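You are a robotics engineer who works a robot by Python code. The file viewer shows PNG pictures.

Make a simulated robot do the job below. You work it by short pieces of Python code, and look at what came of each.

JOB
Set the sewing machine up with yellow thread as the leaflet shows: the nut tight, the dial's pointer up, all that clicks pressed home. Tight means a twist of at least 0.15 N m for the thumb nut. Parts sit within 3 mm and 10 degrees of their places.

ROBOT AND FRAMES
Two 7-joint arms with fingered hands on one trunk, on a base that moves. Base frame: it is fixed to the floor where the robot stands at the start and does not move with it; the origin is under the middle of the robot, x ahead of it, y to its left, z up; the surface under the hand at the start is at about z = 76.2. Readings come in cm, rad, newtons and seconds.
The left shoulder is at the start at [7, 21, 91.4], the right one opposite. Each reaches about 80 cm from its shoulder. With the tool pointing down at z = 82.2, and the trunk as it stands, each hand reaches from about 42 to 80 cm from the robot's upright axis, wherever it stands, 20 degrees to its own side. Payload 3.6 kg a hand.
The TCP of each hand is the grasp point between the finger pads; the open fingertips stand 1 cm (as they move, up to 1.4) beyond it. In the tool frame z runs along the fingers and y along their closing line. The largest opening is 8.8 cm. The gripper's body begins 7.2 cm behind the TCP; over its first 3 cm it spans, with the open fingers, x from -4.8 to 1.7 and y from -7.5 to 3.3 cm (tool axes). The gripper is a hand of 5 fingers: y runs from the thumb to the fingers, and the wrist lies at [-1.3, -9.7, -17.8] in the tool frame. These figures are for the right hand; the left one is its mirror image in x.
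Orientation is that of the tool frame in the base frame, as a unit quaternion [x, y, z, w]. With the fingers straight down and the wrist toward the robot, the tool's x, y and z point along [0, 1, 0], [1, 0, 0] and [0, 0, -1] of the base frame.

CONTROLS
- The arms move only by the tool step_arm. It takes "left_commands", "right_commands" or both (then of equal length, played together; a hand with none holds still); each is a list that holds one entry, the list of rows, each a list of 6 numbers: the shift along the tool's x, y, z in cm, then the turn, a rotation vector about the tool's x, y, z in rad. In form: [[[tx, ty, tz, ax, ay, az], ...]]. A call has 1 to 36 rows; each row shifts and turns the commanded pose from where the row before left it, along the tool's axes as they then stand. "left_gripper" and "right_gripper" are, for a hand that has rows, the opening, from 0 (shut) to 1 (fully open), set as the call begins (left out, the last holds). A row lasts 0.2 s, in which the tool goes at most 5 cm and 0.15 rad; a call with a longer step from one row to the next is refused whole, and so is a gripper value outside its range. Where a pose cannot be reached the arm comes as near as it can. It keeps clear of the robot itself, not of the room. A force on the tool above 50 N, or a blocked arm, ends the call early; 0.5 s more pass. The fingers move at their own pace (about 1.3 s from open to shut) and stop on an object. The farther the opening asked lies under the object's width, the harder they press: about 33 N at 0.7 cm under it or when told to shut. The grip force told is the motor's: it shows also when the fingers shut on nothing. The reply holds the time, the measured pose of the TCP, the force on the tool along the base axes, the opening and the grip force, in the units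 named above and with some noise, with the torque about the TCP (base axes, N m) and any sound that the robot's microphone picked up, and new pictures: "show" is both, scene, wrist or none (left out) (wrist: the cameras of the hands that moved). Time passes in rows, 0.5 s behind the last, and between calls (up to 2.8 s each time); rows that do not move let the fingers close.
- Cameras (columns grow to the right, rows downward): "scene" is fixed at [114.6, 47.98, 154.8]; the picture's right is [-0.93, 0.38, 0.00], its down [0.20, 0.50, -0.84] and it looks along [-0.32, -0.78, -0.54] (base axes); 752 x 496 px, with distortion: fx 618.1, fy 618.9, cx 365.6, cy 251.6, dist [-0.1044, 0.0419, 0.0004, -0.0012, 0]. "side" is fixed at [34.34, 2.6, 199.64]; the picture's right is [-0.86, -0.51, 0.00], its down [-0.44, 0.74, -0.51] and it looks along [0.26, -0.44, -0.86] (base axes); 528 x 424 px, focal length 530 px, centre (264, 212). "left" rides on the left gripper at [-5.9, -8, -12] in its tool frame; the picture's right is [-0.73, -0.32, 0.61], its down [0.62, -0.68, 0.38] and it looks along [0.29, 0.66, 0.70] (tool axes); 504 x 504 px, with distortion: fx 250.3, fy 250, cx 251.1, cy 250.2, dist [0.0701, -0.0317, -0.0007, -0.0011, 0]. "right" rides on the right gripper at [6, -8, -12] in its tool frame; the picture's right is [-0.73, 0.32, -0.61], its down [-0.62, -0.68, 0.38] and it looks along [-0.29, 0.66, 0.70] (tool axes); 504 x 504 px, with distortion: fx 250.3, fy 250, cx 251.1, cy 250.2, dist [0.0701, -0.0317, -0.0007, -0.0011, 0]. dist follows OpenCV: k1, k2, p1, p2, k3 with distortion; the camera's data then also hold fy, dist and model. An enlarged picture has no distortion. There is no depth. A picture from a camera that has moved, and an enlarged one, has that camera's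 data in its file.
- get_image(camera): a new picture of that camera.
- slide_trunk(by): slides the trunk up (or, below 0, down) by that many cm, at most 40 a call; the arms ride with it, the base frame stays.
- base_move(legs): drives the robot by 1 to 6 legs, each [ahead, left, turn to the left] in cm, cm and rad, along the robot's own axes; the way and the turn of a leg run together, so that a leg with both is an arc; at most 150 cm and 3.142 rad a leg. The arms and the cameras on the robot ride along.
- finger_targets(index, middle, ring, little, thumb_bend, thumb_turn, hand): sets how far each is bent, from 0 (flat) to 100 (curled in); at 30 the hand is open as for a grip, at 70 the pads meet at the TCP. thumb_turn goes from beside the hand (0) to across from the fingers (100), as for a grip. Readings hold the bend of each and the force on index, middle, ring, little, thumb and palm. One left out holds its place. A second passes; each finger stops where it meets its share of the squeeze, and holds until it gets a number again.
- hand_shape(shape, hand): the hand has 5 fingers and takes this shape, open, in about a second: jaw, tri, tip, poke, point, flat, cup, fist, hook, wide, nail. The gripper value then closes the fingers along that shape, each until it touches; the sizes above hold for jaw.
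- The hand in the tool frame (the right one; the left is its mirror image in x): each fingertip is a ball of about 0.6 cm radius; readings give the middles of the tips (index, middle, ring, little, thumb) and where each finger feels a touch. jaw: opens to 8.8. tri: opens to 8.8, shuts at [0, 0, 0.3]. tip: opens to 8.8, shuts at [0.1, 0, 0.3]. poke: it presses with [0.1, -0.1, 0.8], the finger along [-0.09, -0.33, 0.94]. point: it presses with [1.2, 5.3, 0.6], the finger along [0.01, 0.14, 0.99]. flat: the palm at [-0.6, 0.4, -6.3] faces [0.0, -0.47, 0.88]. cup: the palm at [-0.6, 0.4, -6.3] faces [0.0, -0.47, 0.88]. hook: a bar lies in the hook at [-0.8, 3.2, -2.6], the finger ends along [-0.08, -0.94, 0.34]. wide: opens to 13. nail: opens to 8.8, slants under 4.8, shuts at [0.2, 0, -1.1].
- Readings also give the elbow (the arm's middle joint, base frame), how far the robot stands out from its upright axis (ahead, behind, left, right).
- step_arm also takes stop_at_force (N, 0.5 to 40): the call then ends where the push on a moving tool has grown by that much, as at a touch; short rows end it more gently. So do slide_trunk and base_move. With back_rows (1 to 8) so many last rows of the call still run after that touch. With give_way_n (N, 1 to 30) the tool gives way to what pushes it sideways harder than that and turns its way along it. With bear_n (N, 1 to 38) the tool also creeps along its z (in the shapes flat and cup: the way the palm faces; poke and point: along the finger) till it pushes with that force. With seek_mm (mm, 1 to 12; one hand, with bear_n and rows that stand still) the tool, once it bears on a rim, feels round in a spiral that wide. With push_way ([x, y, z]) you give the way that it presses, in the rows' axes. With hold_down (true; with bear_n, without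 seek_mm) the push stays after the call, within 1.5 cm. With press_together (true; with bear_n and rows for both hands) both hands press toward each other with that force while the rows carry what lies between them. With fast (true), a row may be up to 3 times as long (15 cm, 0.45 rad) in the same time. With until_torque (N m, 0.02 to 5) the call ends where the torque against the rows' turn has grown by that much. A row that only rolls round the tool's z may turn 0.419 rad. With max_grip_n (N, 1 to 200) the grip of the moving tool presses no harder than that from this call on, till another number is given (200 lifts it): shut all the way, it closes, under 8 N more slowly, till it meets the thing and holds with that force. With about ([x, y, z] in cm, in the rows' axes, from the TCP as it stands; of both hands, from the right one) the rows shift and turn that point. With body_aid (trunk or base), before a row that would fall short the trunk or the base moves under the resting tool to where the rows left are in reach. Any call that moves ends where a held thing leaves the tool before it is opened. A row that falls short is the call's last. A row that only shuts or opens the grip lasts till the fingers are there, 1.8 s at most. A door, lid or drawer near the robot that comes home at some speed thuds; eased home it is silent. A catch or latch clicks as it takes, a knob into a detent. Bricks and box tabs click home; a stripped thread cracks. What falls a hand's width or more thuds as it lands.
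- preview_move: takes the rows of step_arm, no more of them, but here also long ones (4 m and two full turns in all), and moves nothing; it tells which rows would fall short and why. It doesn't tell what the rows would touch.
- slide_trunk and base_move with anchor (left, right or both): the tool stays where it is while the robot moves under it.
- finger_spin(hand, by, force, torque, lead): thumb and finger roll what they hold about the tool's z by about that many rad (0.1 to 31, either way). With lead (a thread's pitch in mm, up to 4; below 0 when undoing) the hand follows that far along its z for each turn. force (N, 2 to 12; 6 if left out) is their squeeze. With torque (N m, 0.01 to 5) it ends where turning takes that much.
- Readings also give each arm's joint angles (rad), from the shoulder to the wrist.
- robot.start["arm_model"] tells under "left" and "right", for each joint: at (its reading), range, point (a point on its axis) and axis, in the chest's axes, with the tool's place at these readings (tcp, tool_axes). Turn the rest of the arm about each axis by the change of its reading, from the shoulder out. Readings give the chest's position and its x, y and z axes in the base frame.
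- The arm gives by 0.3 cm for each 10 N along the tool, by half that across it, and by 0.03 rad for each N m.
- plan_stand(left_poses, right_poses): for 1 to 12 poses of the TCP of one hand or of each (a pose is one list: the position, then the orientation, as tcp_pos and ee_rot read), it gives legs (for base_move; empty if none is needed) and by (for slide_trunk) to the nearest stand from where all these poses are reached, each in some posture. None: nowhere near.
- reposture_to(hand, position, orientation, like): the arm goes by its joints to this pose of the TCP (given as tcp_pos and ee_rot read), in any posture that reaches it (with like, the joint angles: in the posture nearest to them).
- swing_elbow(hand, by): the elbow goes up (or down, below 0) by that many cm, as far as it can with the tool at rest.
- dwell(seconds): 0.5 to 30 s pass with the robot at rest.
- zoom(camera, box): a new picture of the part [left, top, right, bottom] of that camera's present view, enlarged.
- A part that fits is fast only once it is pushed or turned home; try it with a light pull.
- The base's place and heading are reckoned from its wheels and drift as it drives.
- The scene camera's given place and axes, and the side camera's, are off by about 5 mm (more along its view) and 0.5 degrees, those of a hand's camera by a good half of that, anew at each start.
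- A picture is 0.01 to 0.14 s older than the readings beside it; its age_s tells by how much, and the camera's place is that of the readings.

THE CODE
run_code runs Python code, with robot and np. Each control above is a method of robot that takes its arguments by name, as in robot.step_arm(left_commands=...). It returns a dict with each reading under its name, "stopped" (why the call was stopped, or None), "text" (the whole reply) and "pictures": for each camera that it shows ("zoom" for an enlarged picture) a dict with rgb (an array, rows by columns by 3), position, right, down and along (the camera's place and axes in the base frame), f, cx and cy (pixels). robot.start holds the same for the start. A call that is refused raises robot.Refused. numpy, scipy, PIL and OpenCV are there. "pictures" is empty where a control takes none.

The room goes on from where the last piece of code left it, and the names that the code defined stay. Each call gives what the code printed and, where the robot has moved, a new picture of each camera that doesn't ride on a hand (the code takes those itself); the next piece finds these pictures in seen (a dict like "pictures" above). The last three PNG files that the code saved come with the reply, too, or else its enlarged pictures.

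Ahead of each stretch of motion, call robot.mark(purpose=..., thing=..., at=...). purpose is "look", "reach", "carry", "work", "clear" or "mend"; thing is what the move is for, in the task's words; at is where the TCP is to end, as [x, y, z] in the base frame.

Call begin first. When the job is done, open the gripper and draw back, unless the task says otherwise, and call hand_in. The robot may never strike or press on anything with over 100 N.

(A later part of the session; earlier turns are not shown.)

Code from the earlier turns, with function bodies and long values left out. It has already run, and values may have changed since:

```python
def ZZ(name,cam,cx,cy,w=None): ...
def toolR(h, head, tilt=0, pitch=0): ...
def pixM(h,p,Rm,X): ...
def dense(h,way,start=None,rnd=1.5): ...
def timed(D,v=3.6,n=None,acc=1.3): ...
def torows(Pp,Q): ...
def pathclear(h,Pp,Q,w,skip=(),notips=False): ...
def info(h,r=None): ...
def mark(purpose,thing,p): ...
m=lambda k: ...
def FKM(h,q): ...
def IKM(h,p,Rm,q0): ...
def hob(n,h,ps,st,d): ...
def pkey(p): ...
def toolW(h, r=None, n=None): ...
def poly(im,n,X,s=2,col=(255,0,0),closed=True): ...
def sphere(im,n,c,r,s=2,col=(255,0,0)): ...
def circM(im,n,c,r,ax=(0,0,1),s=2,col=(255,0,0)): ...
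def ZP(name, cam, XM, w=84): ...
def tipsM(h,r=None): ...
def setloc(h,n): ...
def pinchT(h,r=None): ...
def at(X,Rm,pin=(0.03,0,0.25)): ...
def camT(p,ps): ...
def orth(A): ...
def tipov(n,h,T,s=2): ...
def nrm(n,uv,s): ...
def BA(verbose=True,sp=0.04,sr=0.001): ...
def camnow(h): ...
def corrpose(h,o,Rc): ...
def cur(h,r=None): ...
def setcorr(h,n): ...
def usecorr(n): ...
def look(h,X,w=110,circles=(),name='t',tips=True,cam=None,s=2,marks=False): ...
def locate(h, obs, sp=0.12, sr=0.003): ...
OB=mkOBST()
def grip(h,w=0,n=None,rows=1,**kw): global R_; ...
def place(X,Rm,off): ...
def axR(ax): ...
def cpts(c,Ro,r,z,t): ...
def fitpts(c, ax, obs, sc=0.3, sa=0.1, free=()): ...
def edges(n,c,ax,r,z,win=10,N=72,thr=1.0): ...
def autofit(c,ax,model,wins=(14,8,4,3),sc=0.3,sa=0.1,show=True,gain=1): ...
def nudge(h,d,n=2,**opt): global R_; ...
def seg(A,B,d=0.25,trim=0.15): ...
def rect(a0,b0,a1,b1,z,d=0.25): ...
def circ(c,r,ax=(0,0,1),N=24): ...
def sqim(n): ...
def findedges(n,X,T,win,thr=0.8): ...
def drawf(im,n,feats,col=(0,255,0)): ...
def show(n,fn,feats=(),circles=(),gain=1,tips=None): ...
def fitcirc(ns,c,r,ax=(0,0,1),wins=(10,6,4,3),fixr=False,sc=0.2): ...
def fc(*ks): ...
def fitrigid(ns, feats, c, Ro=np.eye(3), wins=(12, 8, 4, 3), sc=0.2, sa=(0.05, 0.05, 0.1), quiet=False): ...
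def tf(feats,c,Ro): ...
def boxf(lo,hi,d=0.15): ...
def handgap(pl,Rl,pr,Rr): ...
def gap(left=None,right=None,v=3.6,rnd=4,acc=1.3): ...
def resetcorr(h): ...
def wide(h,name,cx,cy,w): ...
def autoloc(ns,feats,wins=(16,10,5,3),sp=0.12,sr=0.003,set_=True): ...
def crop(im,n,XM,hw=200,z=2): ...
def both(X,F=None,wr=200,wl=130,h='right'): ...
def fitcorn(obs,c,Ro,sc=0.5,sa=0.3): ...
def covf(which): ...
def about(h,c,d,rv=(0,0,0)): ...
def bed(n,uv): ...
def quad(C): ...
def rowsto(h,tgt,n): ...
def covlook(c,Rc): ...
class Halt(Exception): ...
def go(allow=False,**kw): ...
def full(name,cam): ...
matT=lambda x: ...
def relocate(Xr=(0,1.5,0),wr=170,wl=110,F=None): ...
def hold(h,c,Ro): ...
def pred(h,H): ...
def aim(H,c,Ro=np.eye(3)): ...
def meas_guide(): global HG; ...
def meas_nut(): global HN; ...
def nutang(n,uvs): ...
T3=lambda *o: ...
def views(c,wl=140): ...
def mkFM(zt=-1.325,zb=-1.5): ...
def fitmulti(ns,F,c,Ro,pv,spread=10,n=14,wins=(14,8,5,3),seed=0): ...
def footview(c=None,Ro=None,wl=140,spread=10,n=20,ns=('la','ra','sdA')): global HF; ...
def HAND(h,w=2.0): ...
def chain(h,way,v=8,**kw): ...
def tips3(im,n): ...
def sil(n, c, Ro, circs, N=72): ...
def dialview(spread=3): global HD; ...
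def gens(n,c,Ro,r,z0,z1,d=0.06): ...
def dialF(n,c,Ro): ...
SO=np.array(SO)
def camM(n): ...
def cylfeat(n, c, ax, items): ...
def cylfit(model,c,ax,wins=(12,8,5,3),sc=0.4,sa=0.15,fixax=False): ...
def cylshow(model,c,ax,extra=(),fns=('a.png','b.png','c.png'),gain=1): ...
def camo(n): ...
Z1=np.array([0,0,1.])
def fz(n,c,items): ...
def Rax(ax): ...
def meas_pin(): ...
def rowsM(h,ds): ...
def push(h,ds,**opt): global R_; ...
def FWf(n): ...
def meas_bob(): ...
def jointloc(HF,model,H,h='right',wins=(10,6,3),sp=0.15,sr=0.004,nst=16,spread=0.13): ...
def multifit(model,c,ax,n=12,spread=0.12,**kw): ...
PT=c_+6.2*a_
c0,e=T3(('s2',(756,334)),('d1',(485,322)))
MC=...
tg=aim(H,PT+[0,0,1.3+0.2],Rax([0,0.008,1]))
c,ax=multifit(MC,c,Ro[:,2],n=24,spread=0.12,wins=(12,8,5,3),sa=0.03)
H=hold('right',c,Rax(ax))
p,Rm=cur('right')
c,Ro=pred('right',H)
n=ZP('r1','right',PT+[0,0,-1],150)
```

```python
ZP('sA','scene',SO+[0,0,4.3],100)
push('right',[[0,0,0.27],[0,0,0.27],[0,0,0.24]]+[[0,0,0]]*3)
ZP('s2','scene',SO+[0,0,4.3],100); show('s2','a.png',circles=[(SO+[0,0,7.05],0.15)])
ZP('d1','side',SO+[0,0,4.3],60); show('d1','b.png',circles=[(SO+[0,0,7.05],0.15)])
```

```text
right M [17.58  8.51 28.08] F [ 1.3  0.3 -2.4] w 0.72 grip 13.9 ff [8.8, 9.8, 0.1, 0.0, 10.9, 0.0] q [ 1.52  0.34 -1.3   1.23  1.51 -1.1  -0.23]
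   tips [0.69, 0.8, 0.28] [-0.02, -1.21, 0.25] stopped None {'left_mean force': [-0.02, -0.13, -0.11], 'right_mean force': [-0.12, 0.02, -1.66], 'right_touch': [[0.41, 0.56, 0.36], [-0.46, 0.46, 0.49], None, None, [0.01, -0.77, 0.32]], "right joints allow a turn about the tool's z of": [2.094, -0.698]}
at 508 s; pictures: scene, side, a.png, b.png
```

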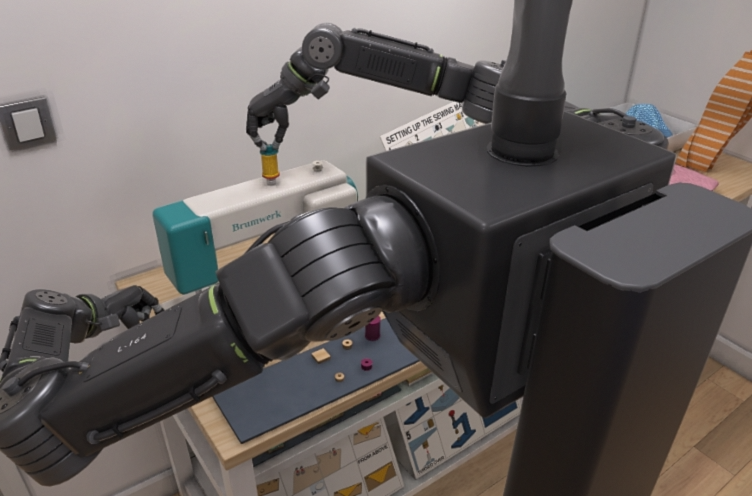

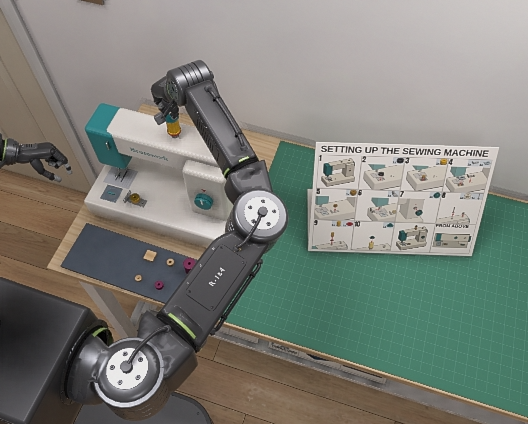

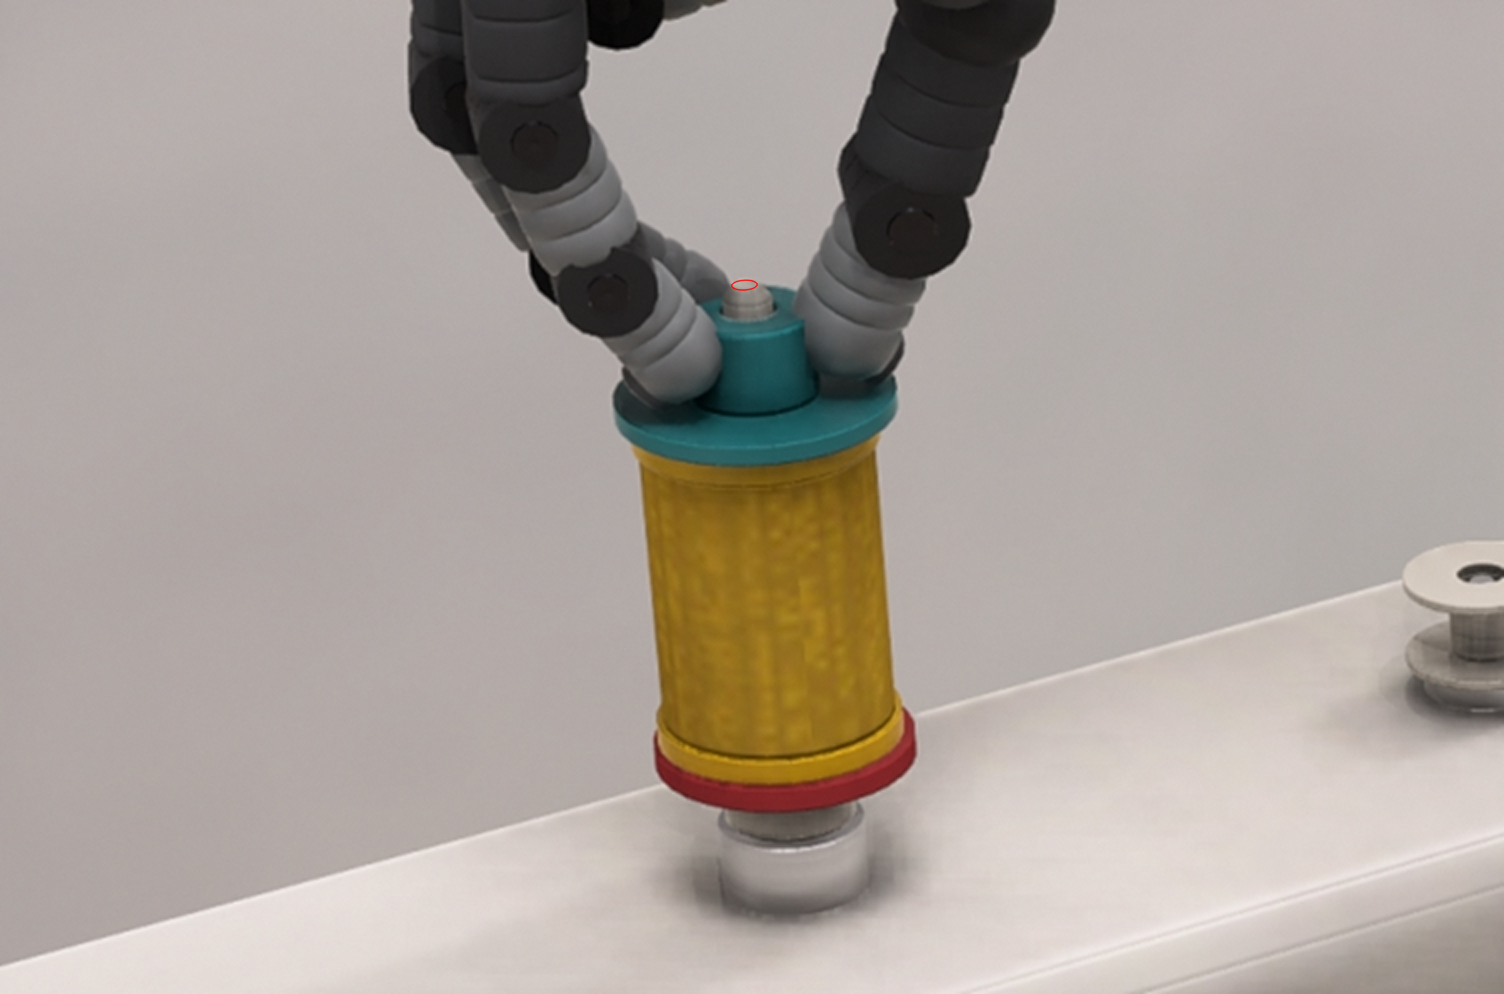

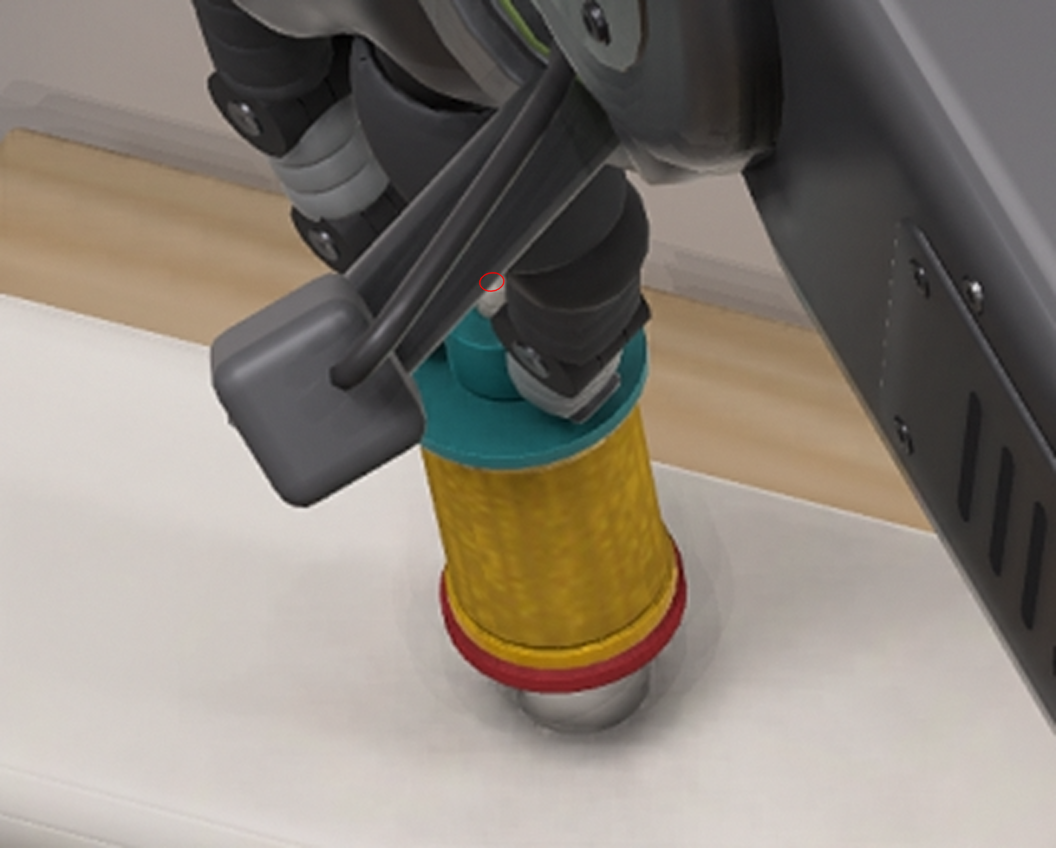

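```python
OB['cap']=('c',SO.copy(),1.72,26.7,27.1); OB['caphub']=('c',SO.copy(),0.8,27,28.1)
p,Rm=cur('right'); pl,Rl=cur('left')
Rend=toolR('right',135,15)
WR=[(p+[0,0,7],Rm),(np.array([24,-12,34.]),Rend)]
WL=[(pl+[-3,-2,3],Rl),(pl+[-8,-7,9],Rl)]
go(right=WR,left=WL,rw=6,lw=6,rnd=3,v=3.5,dry=True); print(gap(WL,WR))
```

```text
left 11 rows [(5.03, 'head', 'idist', 0), (7.68, 'bed', 'idist', 0), (8.72, 'nbar', 'idist', 0)]
right 11 rows [(1.3, 'cap', 'idist', 0), (1.6, 'yspool', 'idist', 0), (2.0, 'caphub', 'idist', 0)]
every row is in reach
left fingertips at the last pose, as now bent (base frame): [[121.5, -29.0, 99.2], [125.1, -27.7, 102.0], [126.6, -28.1, 101.9], [127.7, -28.5, 101.9], [123.0, -26.4, 98.3]]
right fingertips at the last pose, as now bent (base frame): [[81.8, -34.4, 117.0], [81.0, -35.6, 116.6], [78.5, -37.3, 121.8], [77.9, -38.2, 122.0], [79.7, -34.0, 116.9]]
(30.8, 'iprox', 'idist', 0)
at 508 s; pictures: scene, side
```

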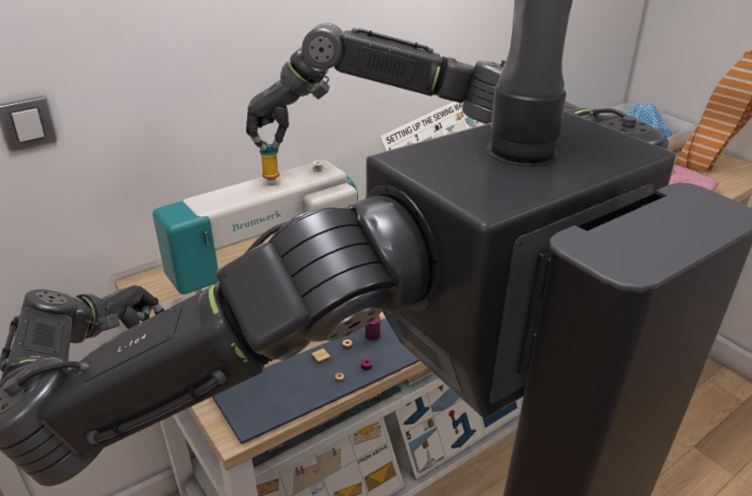

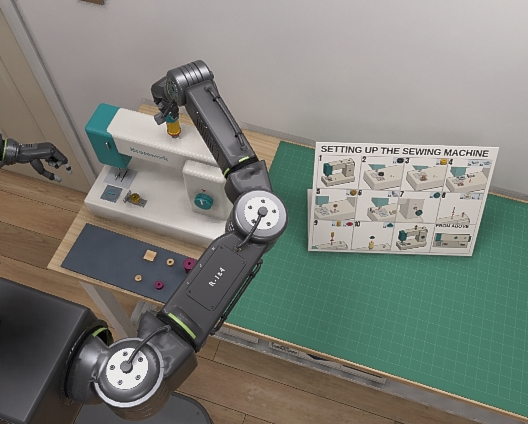

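```python
WL=[(pl+[-2,-2,2],Rl),(pl+[-5,-9,8],Rl)]
print(robot.preview_move(left_commands=[rowsto('left',WL[1],4)])['text'][:40])
mark('clear','spool cap',WR[-1][0])
grip('right',5,rows=1)
go(right=WR,left=WL,rw=6,lw=6,rnd=3,v=3.5,pad=1)
full('rF','right'); usecorr('rF'); show('rF','a.png')
full('lF','left'); usecorr('lF'); show('lF','b.png')
ZP('dM','side',[13,0,8],210); show('dM','c.png')
```

```text
every row is in reach
left fingertips at
right M [17.47  8.47 28.13] F [ 0.6 -0.5 -0.2] w 4.94 grip 0.0 ff [0.0, 0.1, 0.1, 0.0, 0.0, 0.1] q [ 1.52  0.34 -1.3   1.23  1.51 -1.1  -0.23]
   tips [0.76, 2.98, 0.37] [0.01, -3.21, 0.33] stopped None {'left_mean force': [-0.04, -0.14, 0.07], 'right_mean force': [-0.09, -0.06, -0.68], "right joints allow a turn about the tool's z of": [2.094, -0.698]}
left M [-15.2  -10.95  14.98] F [ 0.6 -0.  -1.1] w 5.82 grip 0.0 ff [0.1, 0.0, 0.1, 0.0, 0.0, 0.0] q [ 0.26  1.52 -0.64  1.74  2.64 -0.8  -1.08]
   tips [-0.04, 3.57, 0.3] [0.03, -3.7, 0.18] stopped None {"left joints allow a turn about the tool's z of": [0.698, -0.524], "right joints allow a turn about the tool's z of": [2.269, -1.396]}
right M [ 24.08 -11.87  34.1 ] F [1.1 0.3 0.3] w 6.06 grip 0.0 ff [0.1, 0.0, 0.0, 0.0, 0.0, 0.0] q [ 1.58  0.87 -1.19  2.1   1.69 -1.21  0.54]
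   tips [0.84, 3.57, 0.28] [-0.07, -3.72, 0.25] stopped None {"left joints allow a turn about the tool's z of": [0.698, -0.524], "right joints allow a turn about the tool's z of": [2.269, -1.396]}
at 512 s; pictures: scene, side, a.png, b.png, c.png
```

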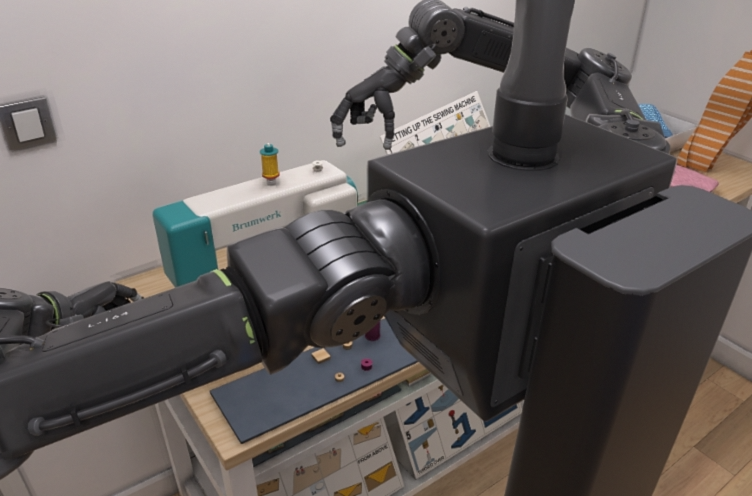

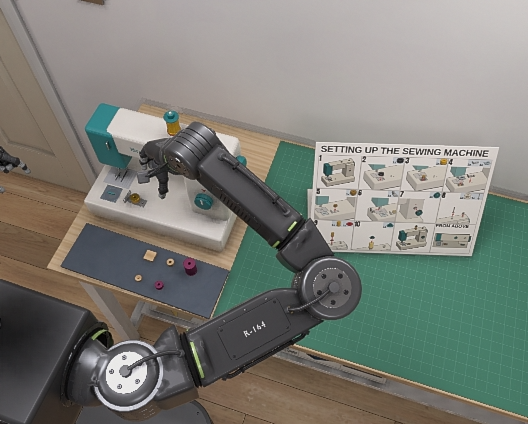

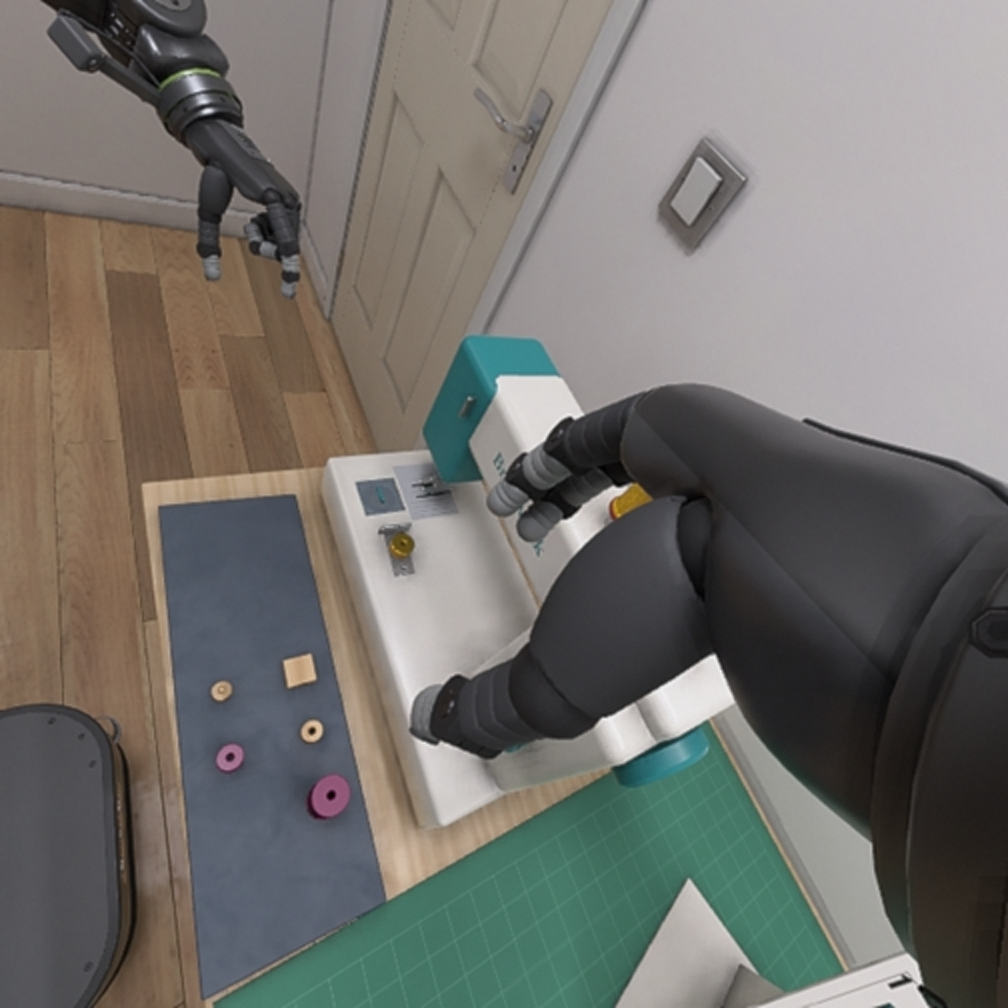

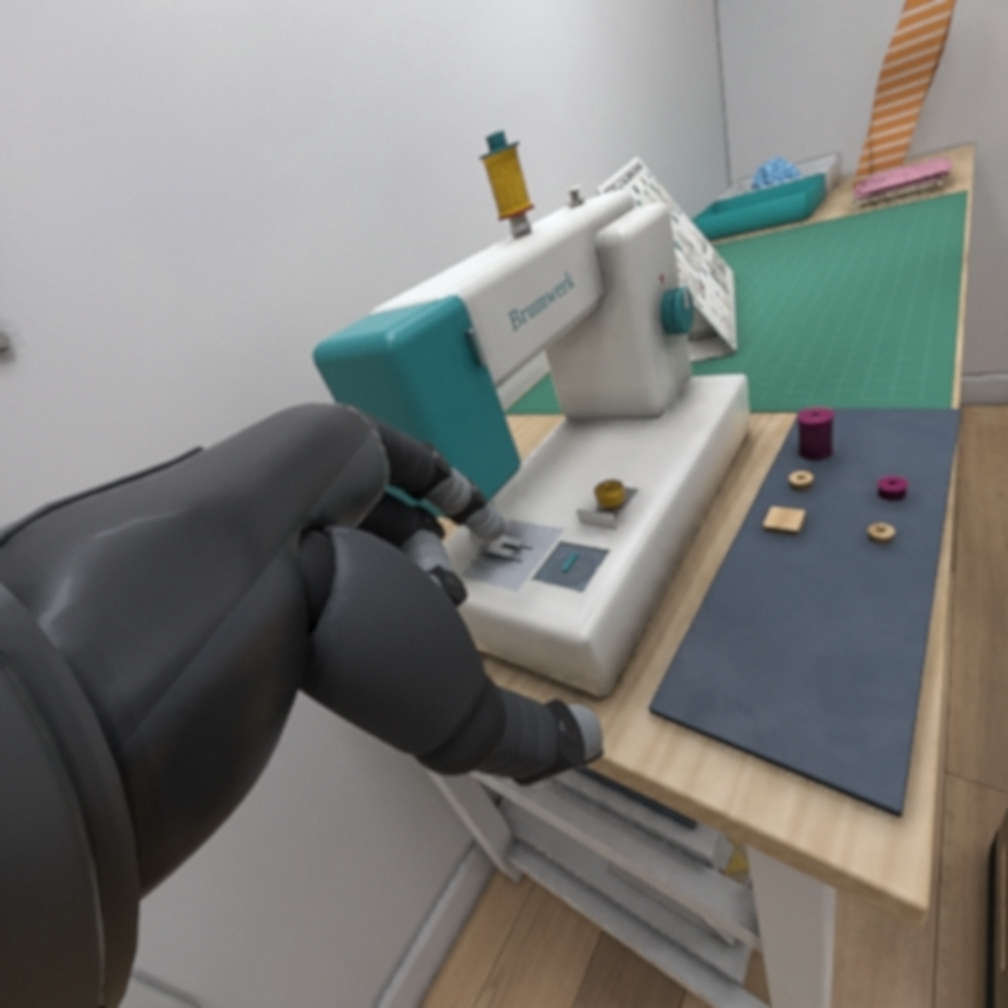

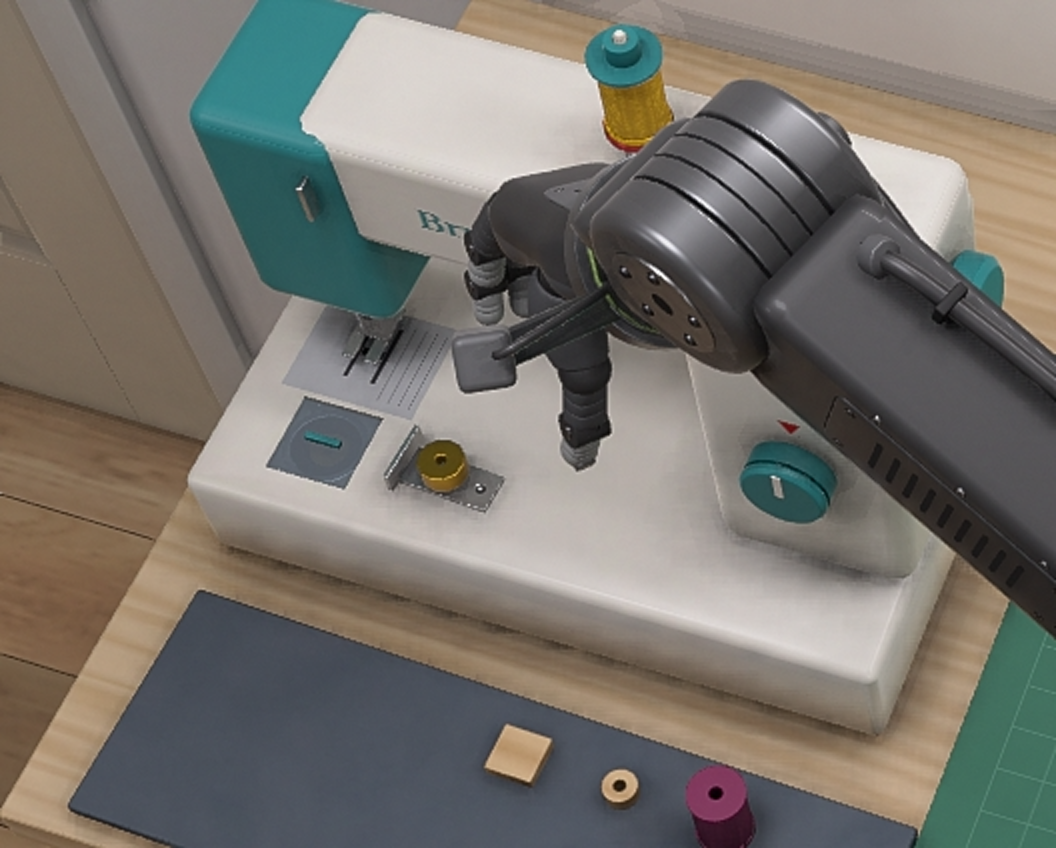

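```python
ZP('s2','scene',SO+[4,0,3.5],130); ZP('s3','scene',SO+[0,0,6],60); ZP('d1','side',SO+[0,0,6],50)
MC2={'s3':MC['s2'],'d1':[('c',1.7,-1.3,-90,90),('c',1.7,-1.05,-180,-90),('c',1.7,-1.05,90,180),('c',0.8,-1.05,-90,90),('c',0.78,0,100,260)]}
c,ax=multifit(MC2,SO+[0,0,6.65],Z1,n=16,spread=0.1,wins=(12,8,5,3),sa=0.03)
print('cap bottom - socket top',(c-1.3*ax-SO).round(2),' nominal 0.8+0.3+4.2=5.3')
show('s2','a.png')
ZZ('lf','side',432,228,90); show('lf','b.png')
n=ZP('r2','right',[3,2,0],90); usecorr(n); show(n,'c.png')
```

```text
c [17.526  8.695 28.133] ax [-0.006  0.008  1.   ] tilt 0.6 inl 241 / 264
cap bottom - socket top [0.03 0.01 5.41]  nominal 0.8+0.3+4.2=5.3
at 512 s; pictures: a.png, b.png, c.png
```

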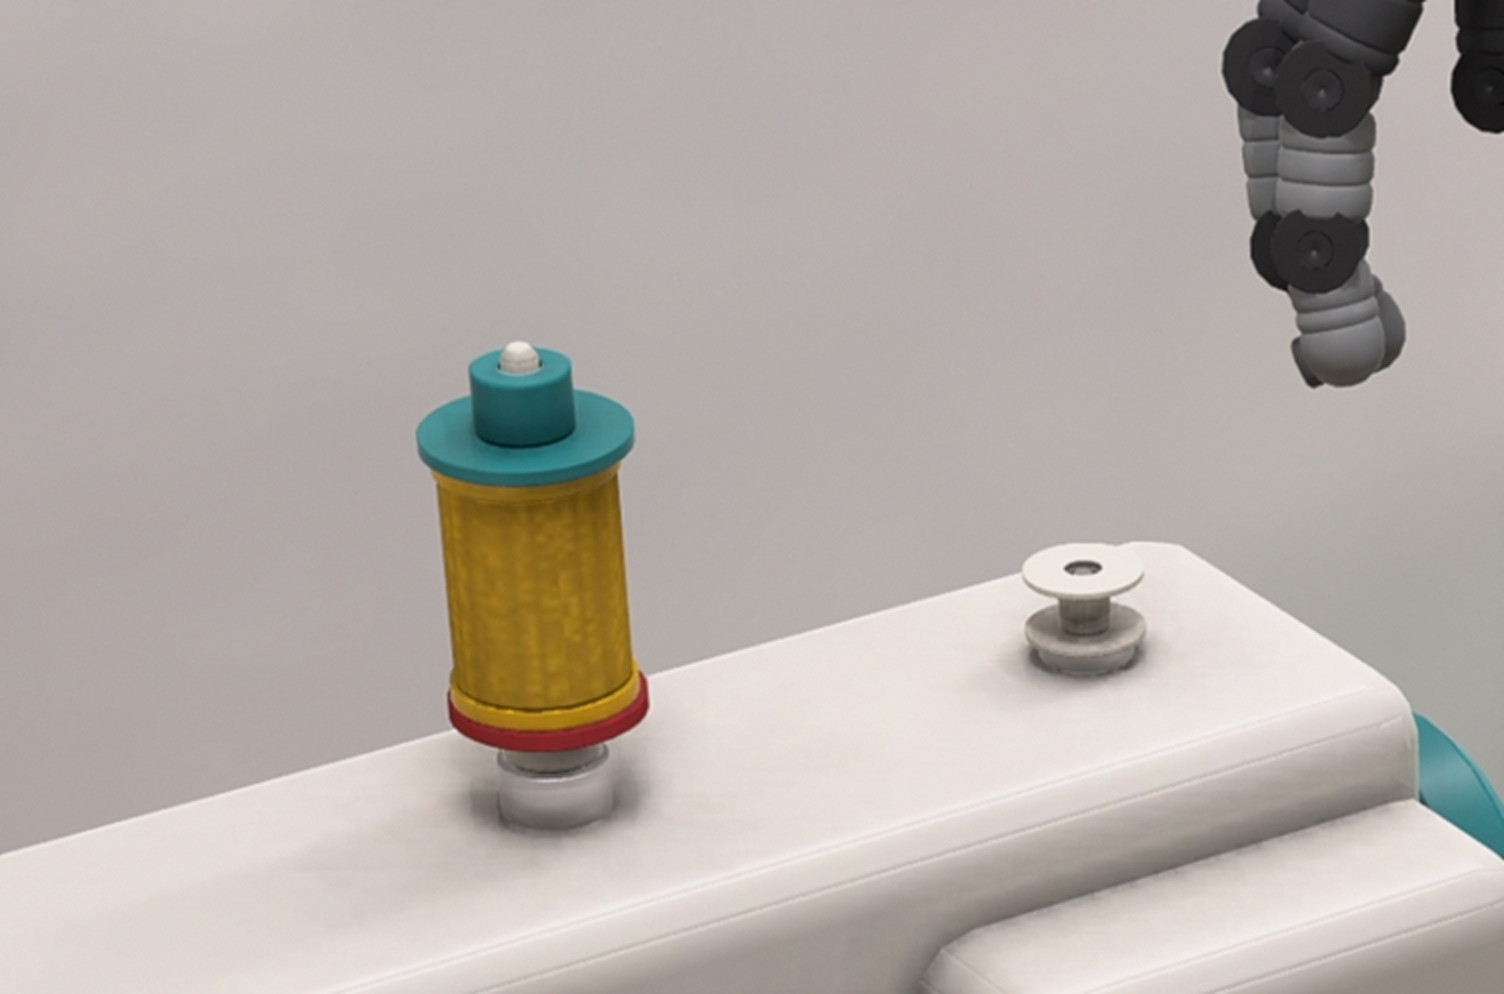

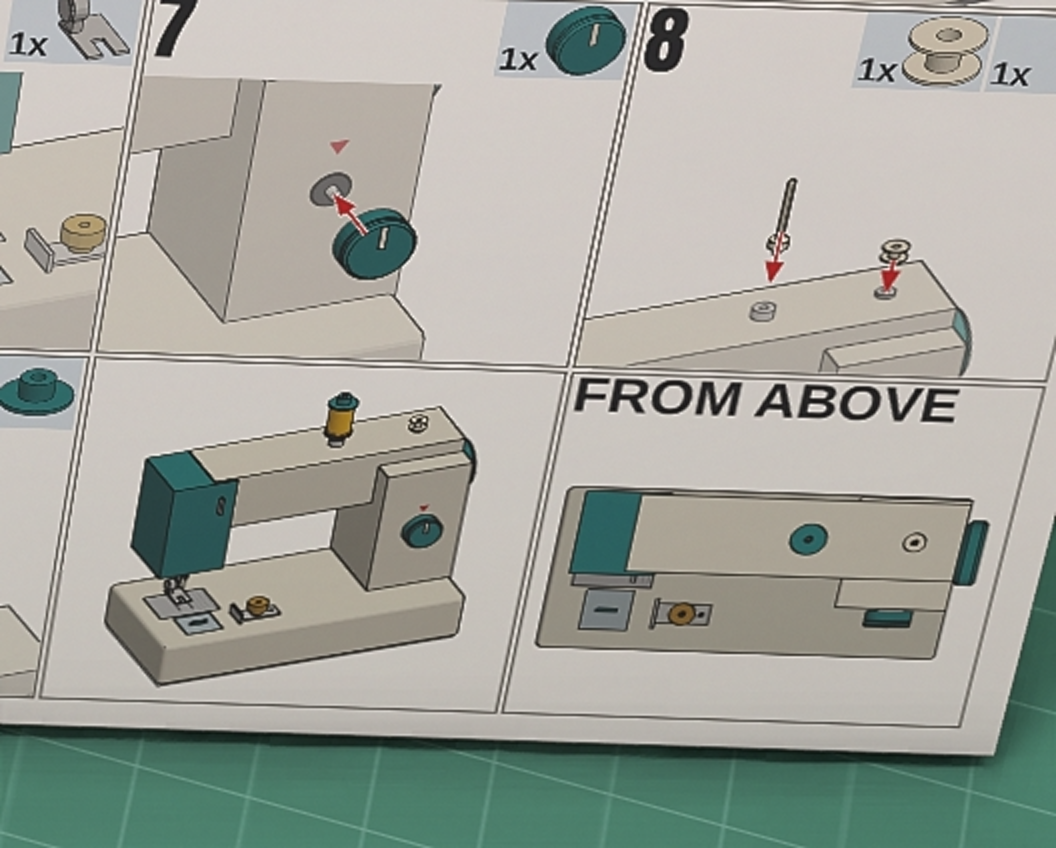

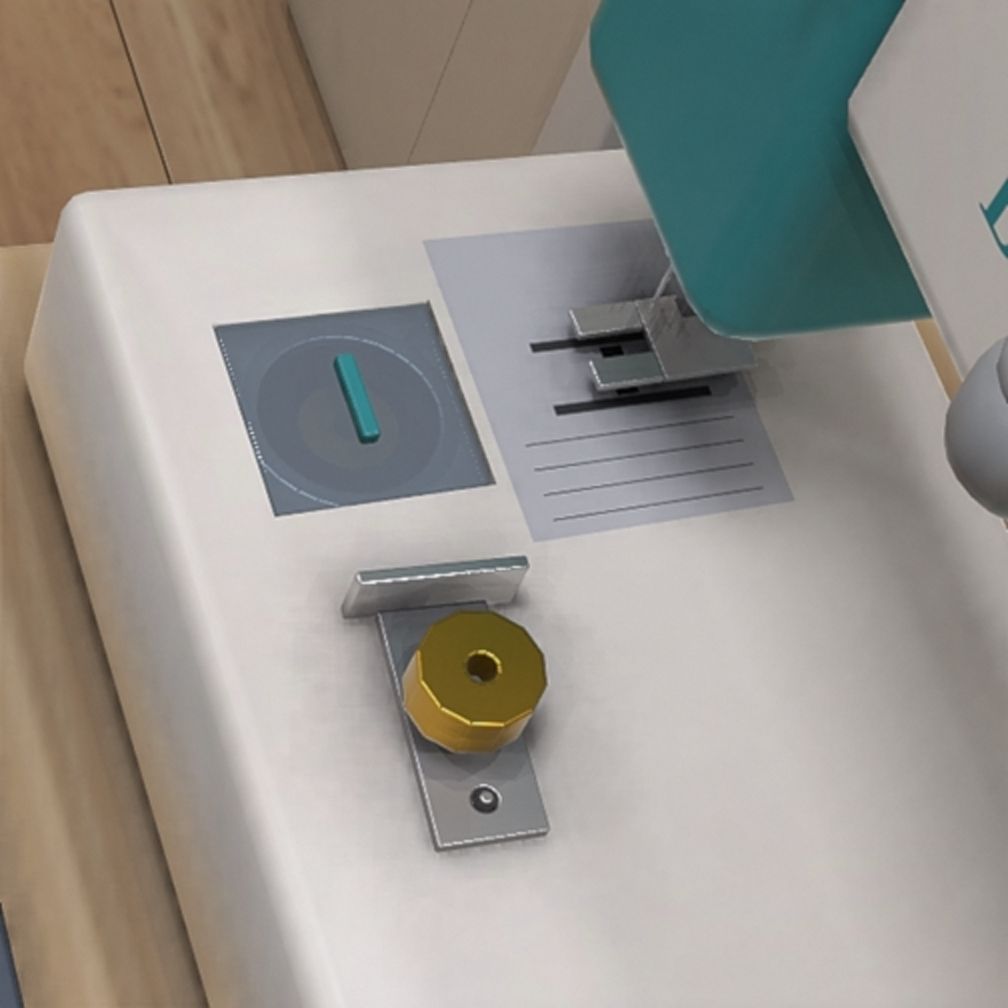

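Request:
hand_in()

```text
Handed in.
```

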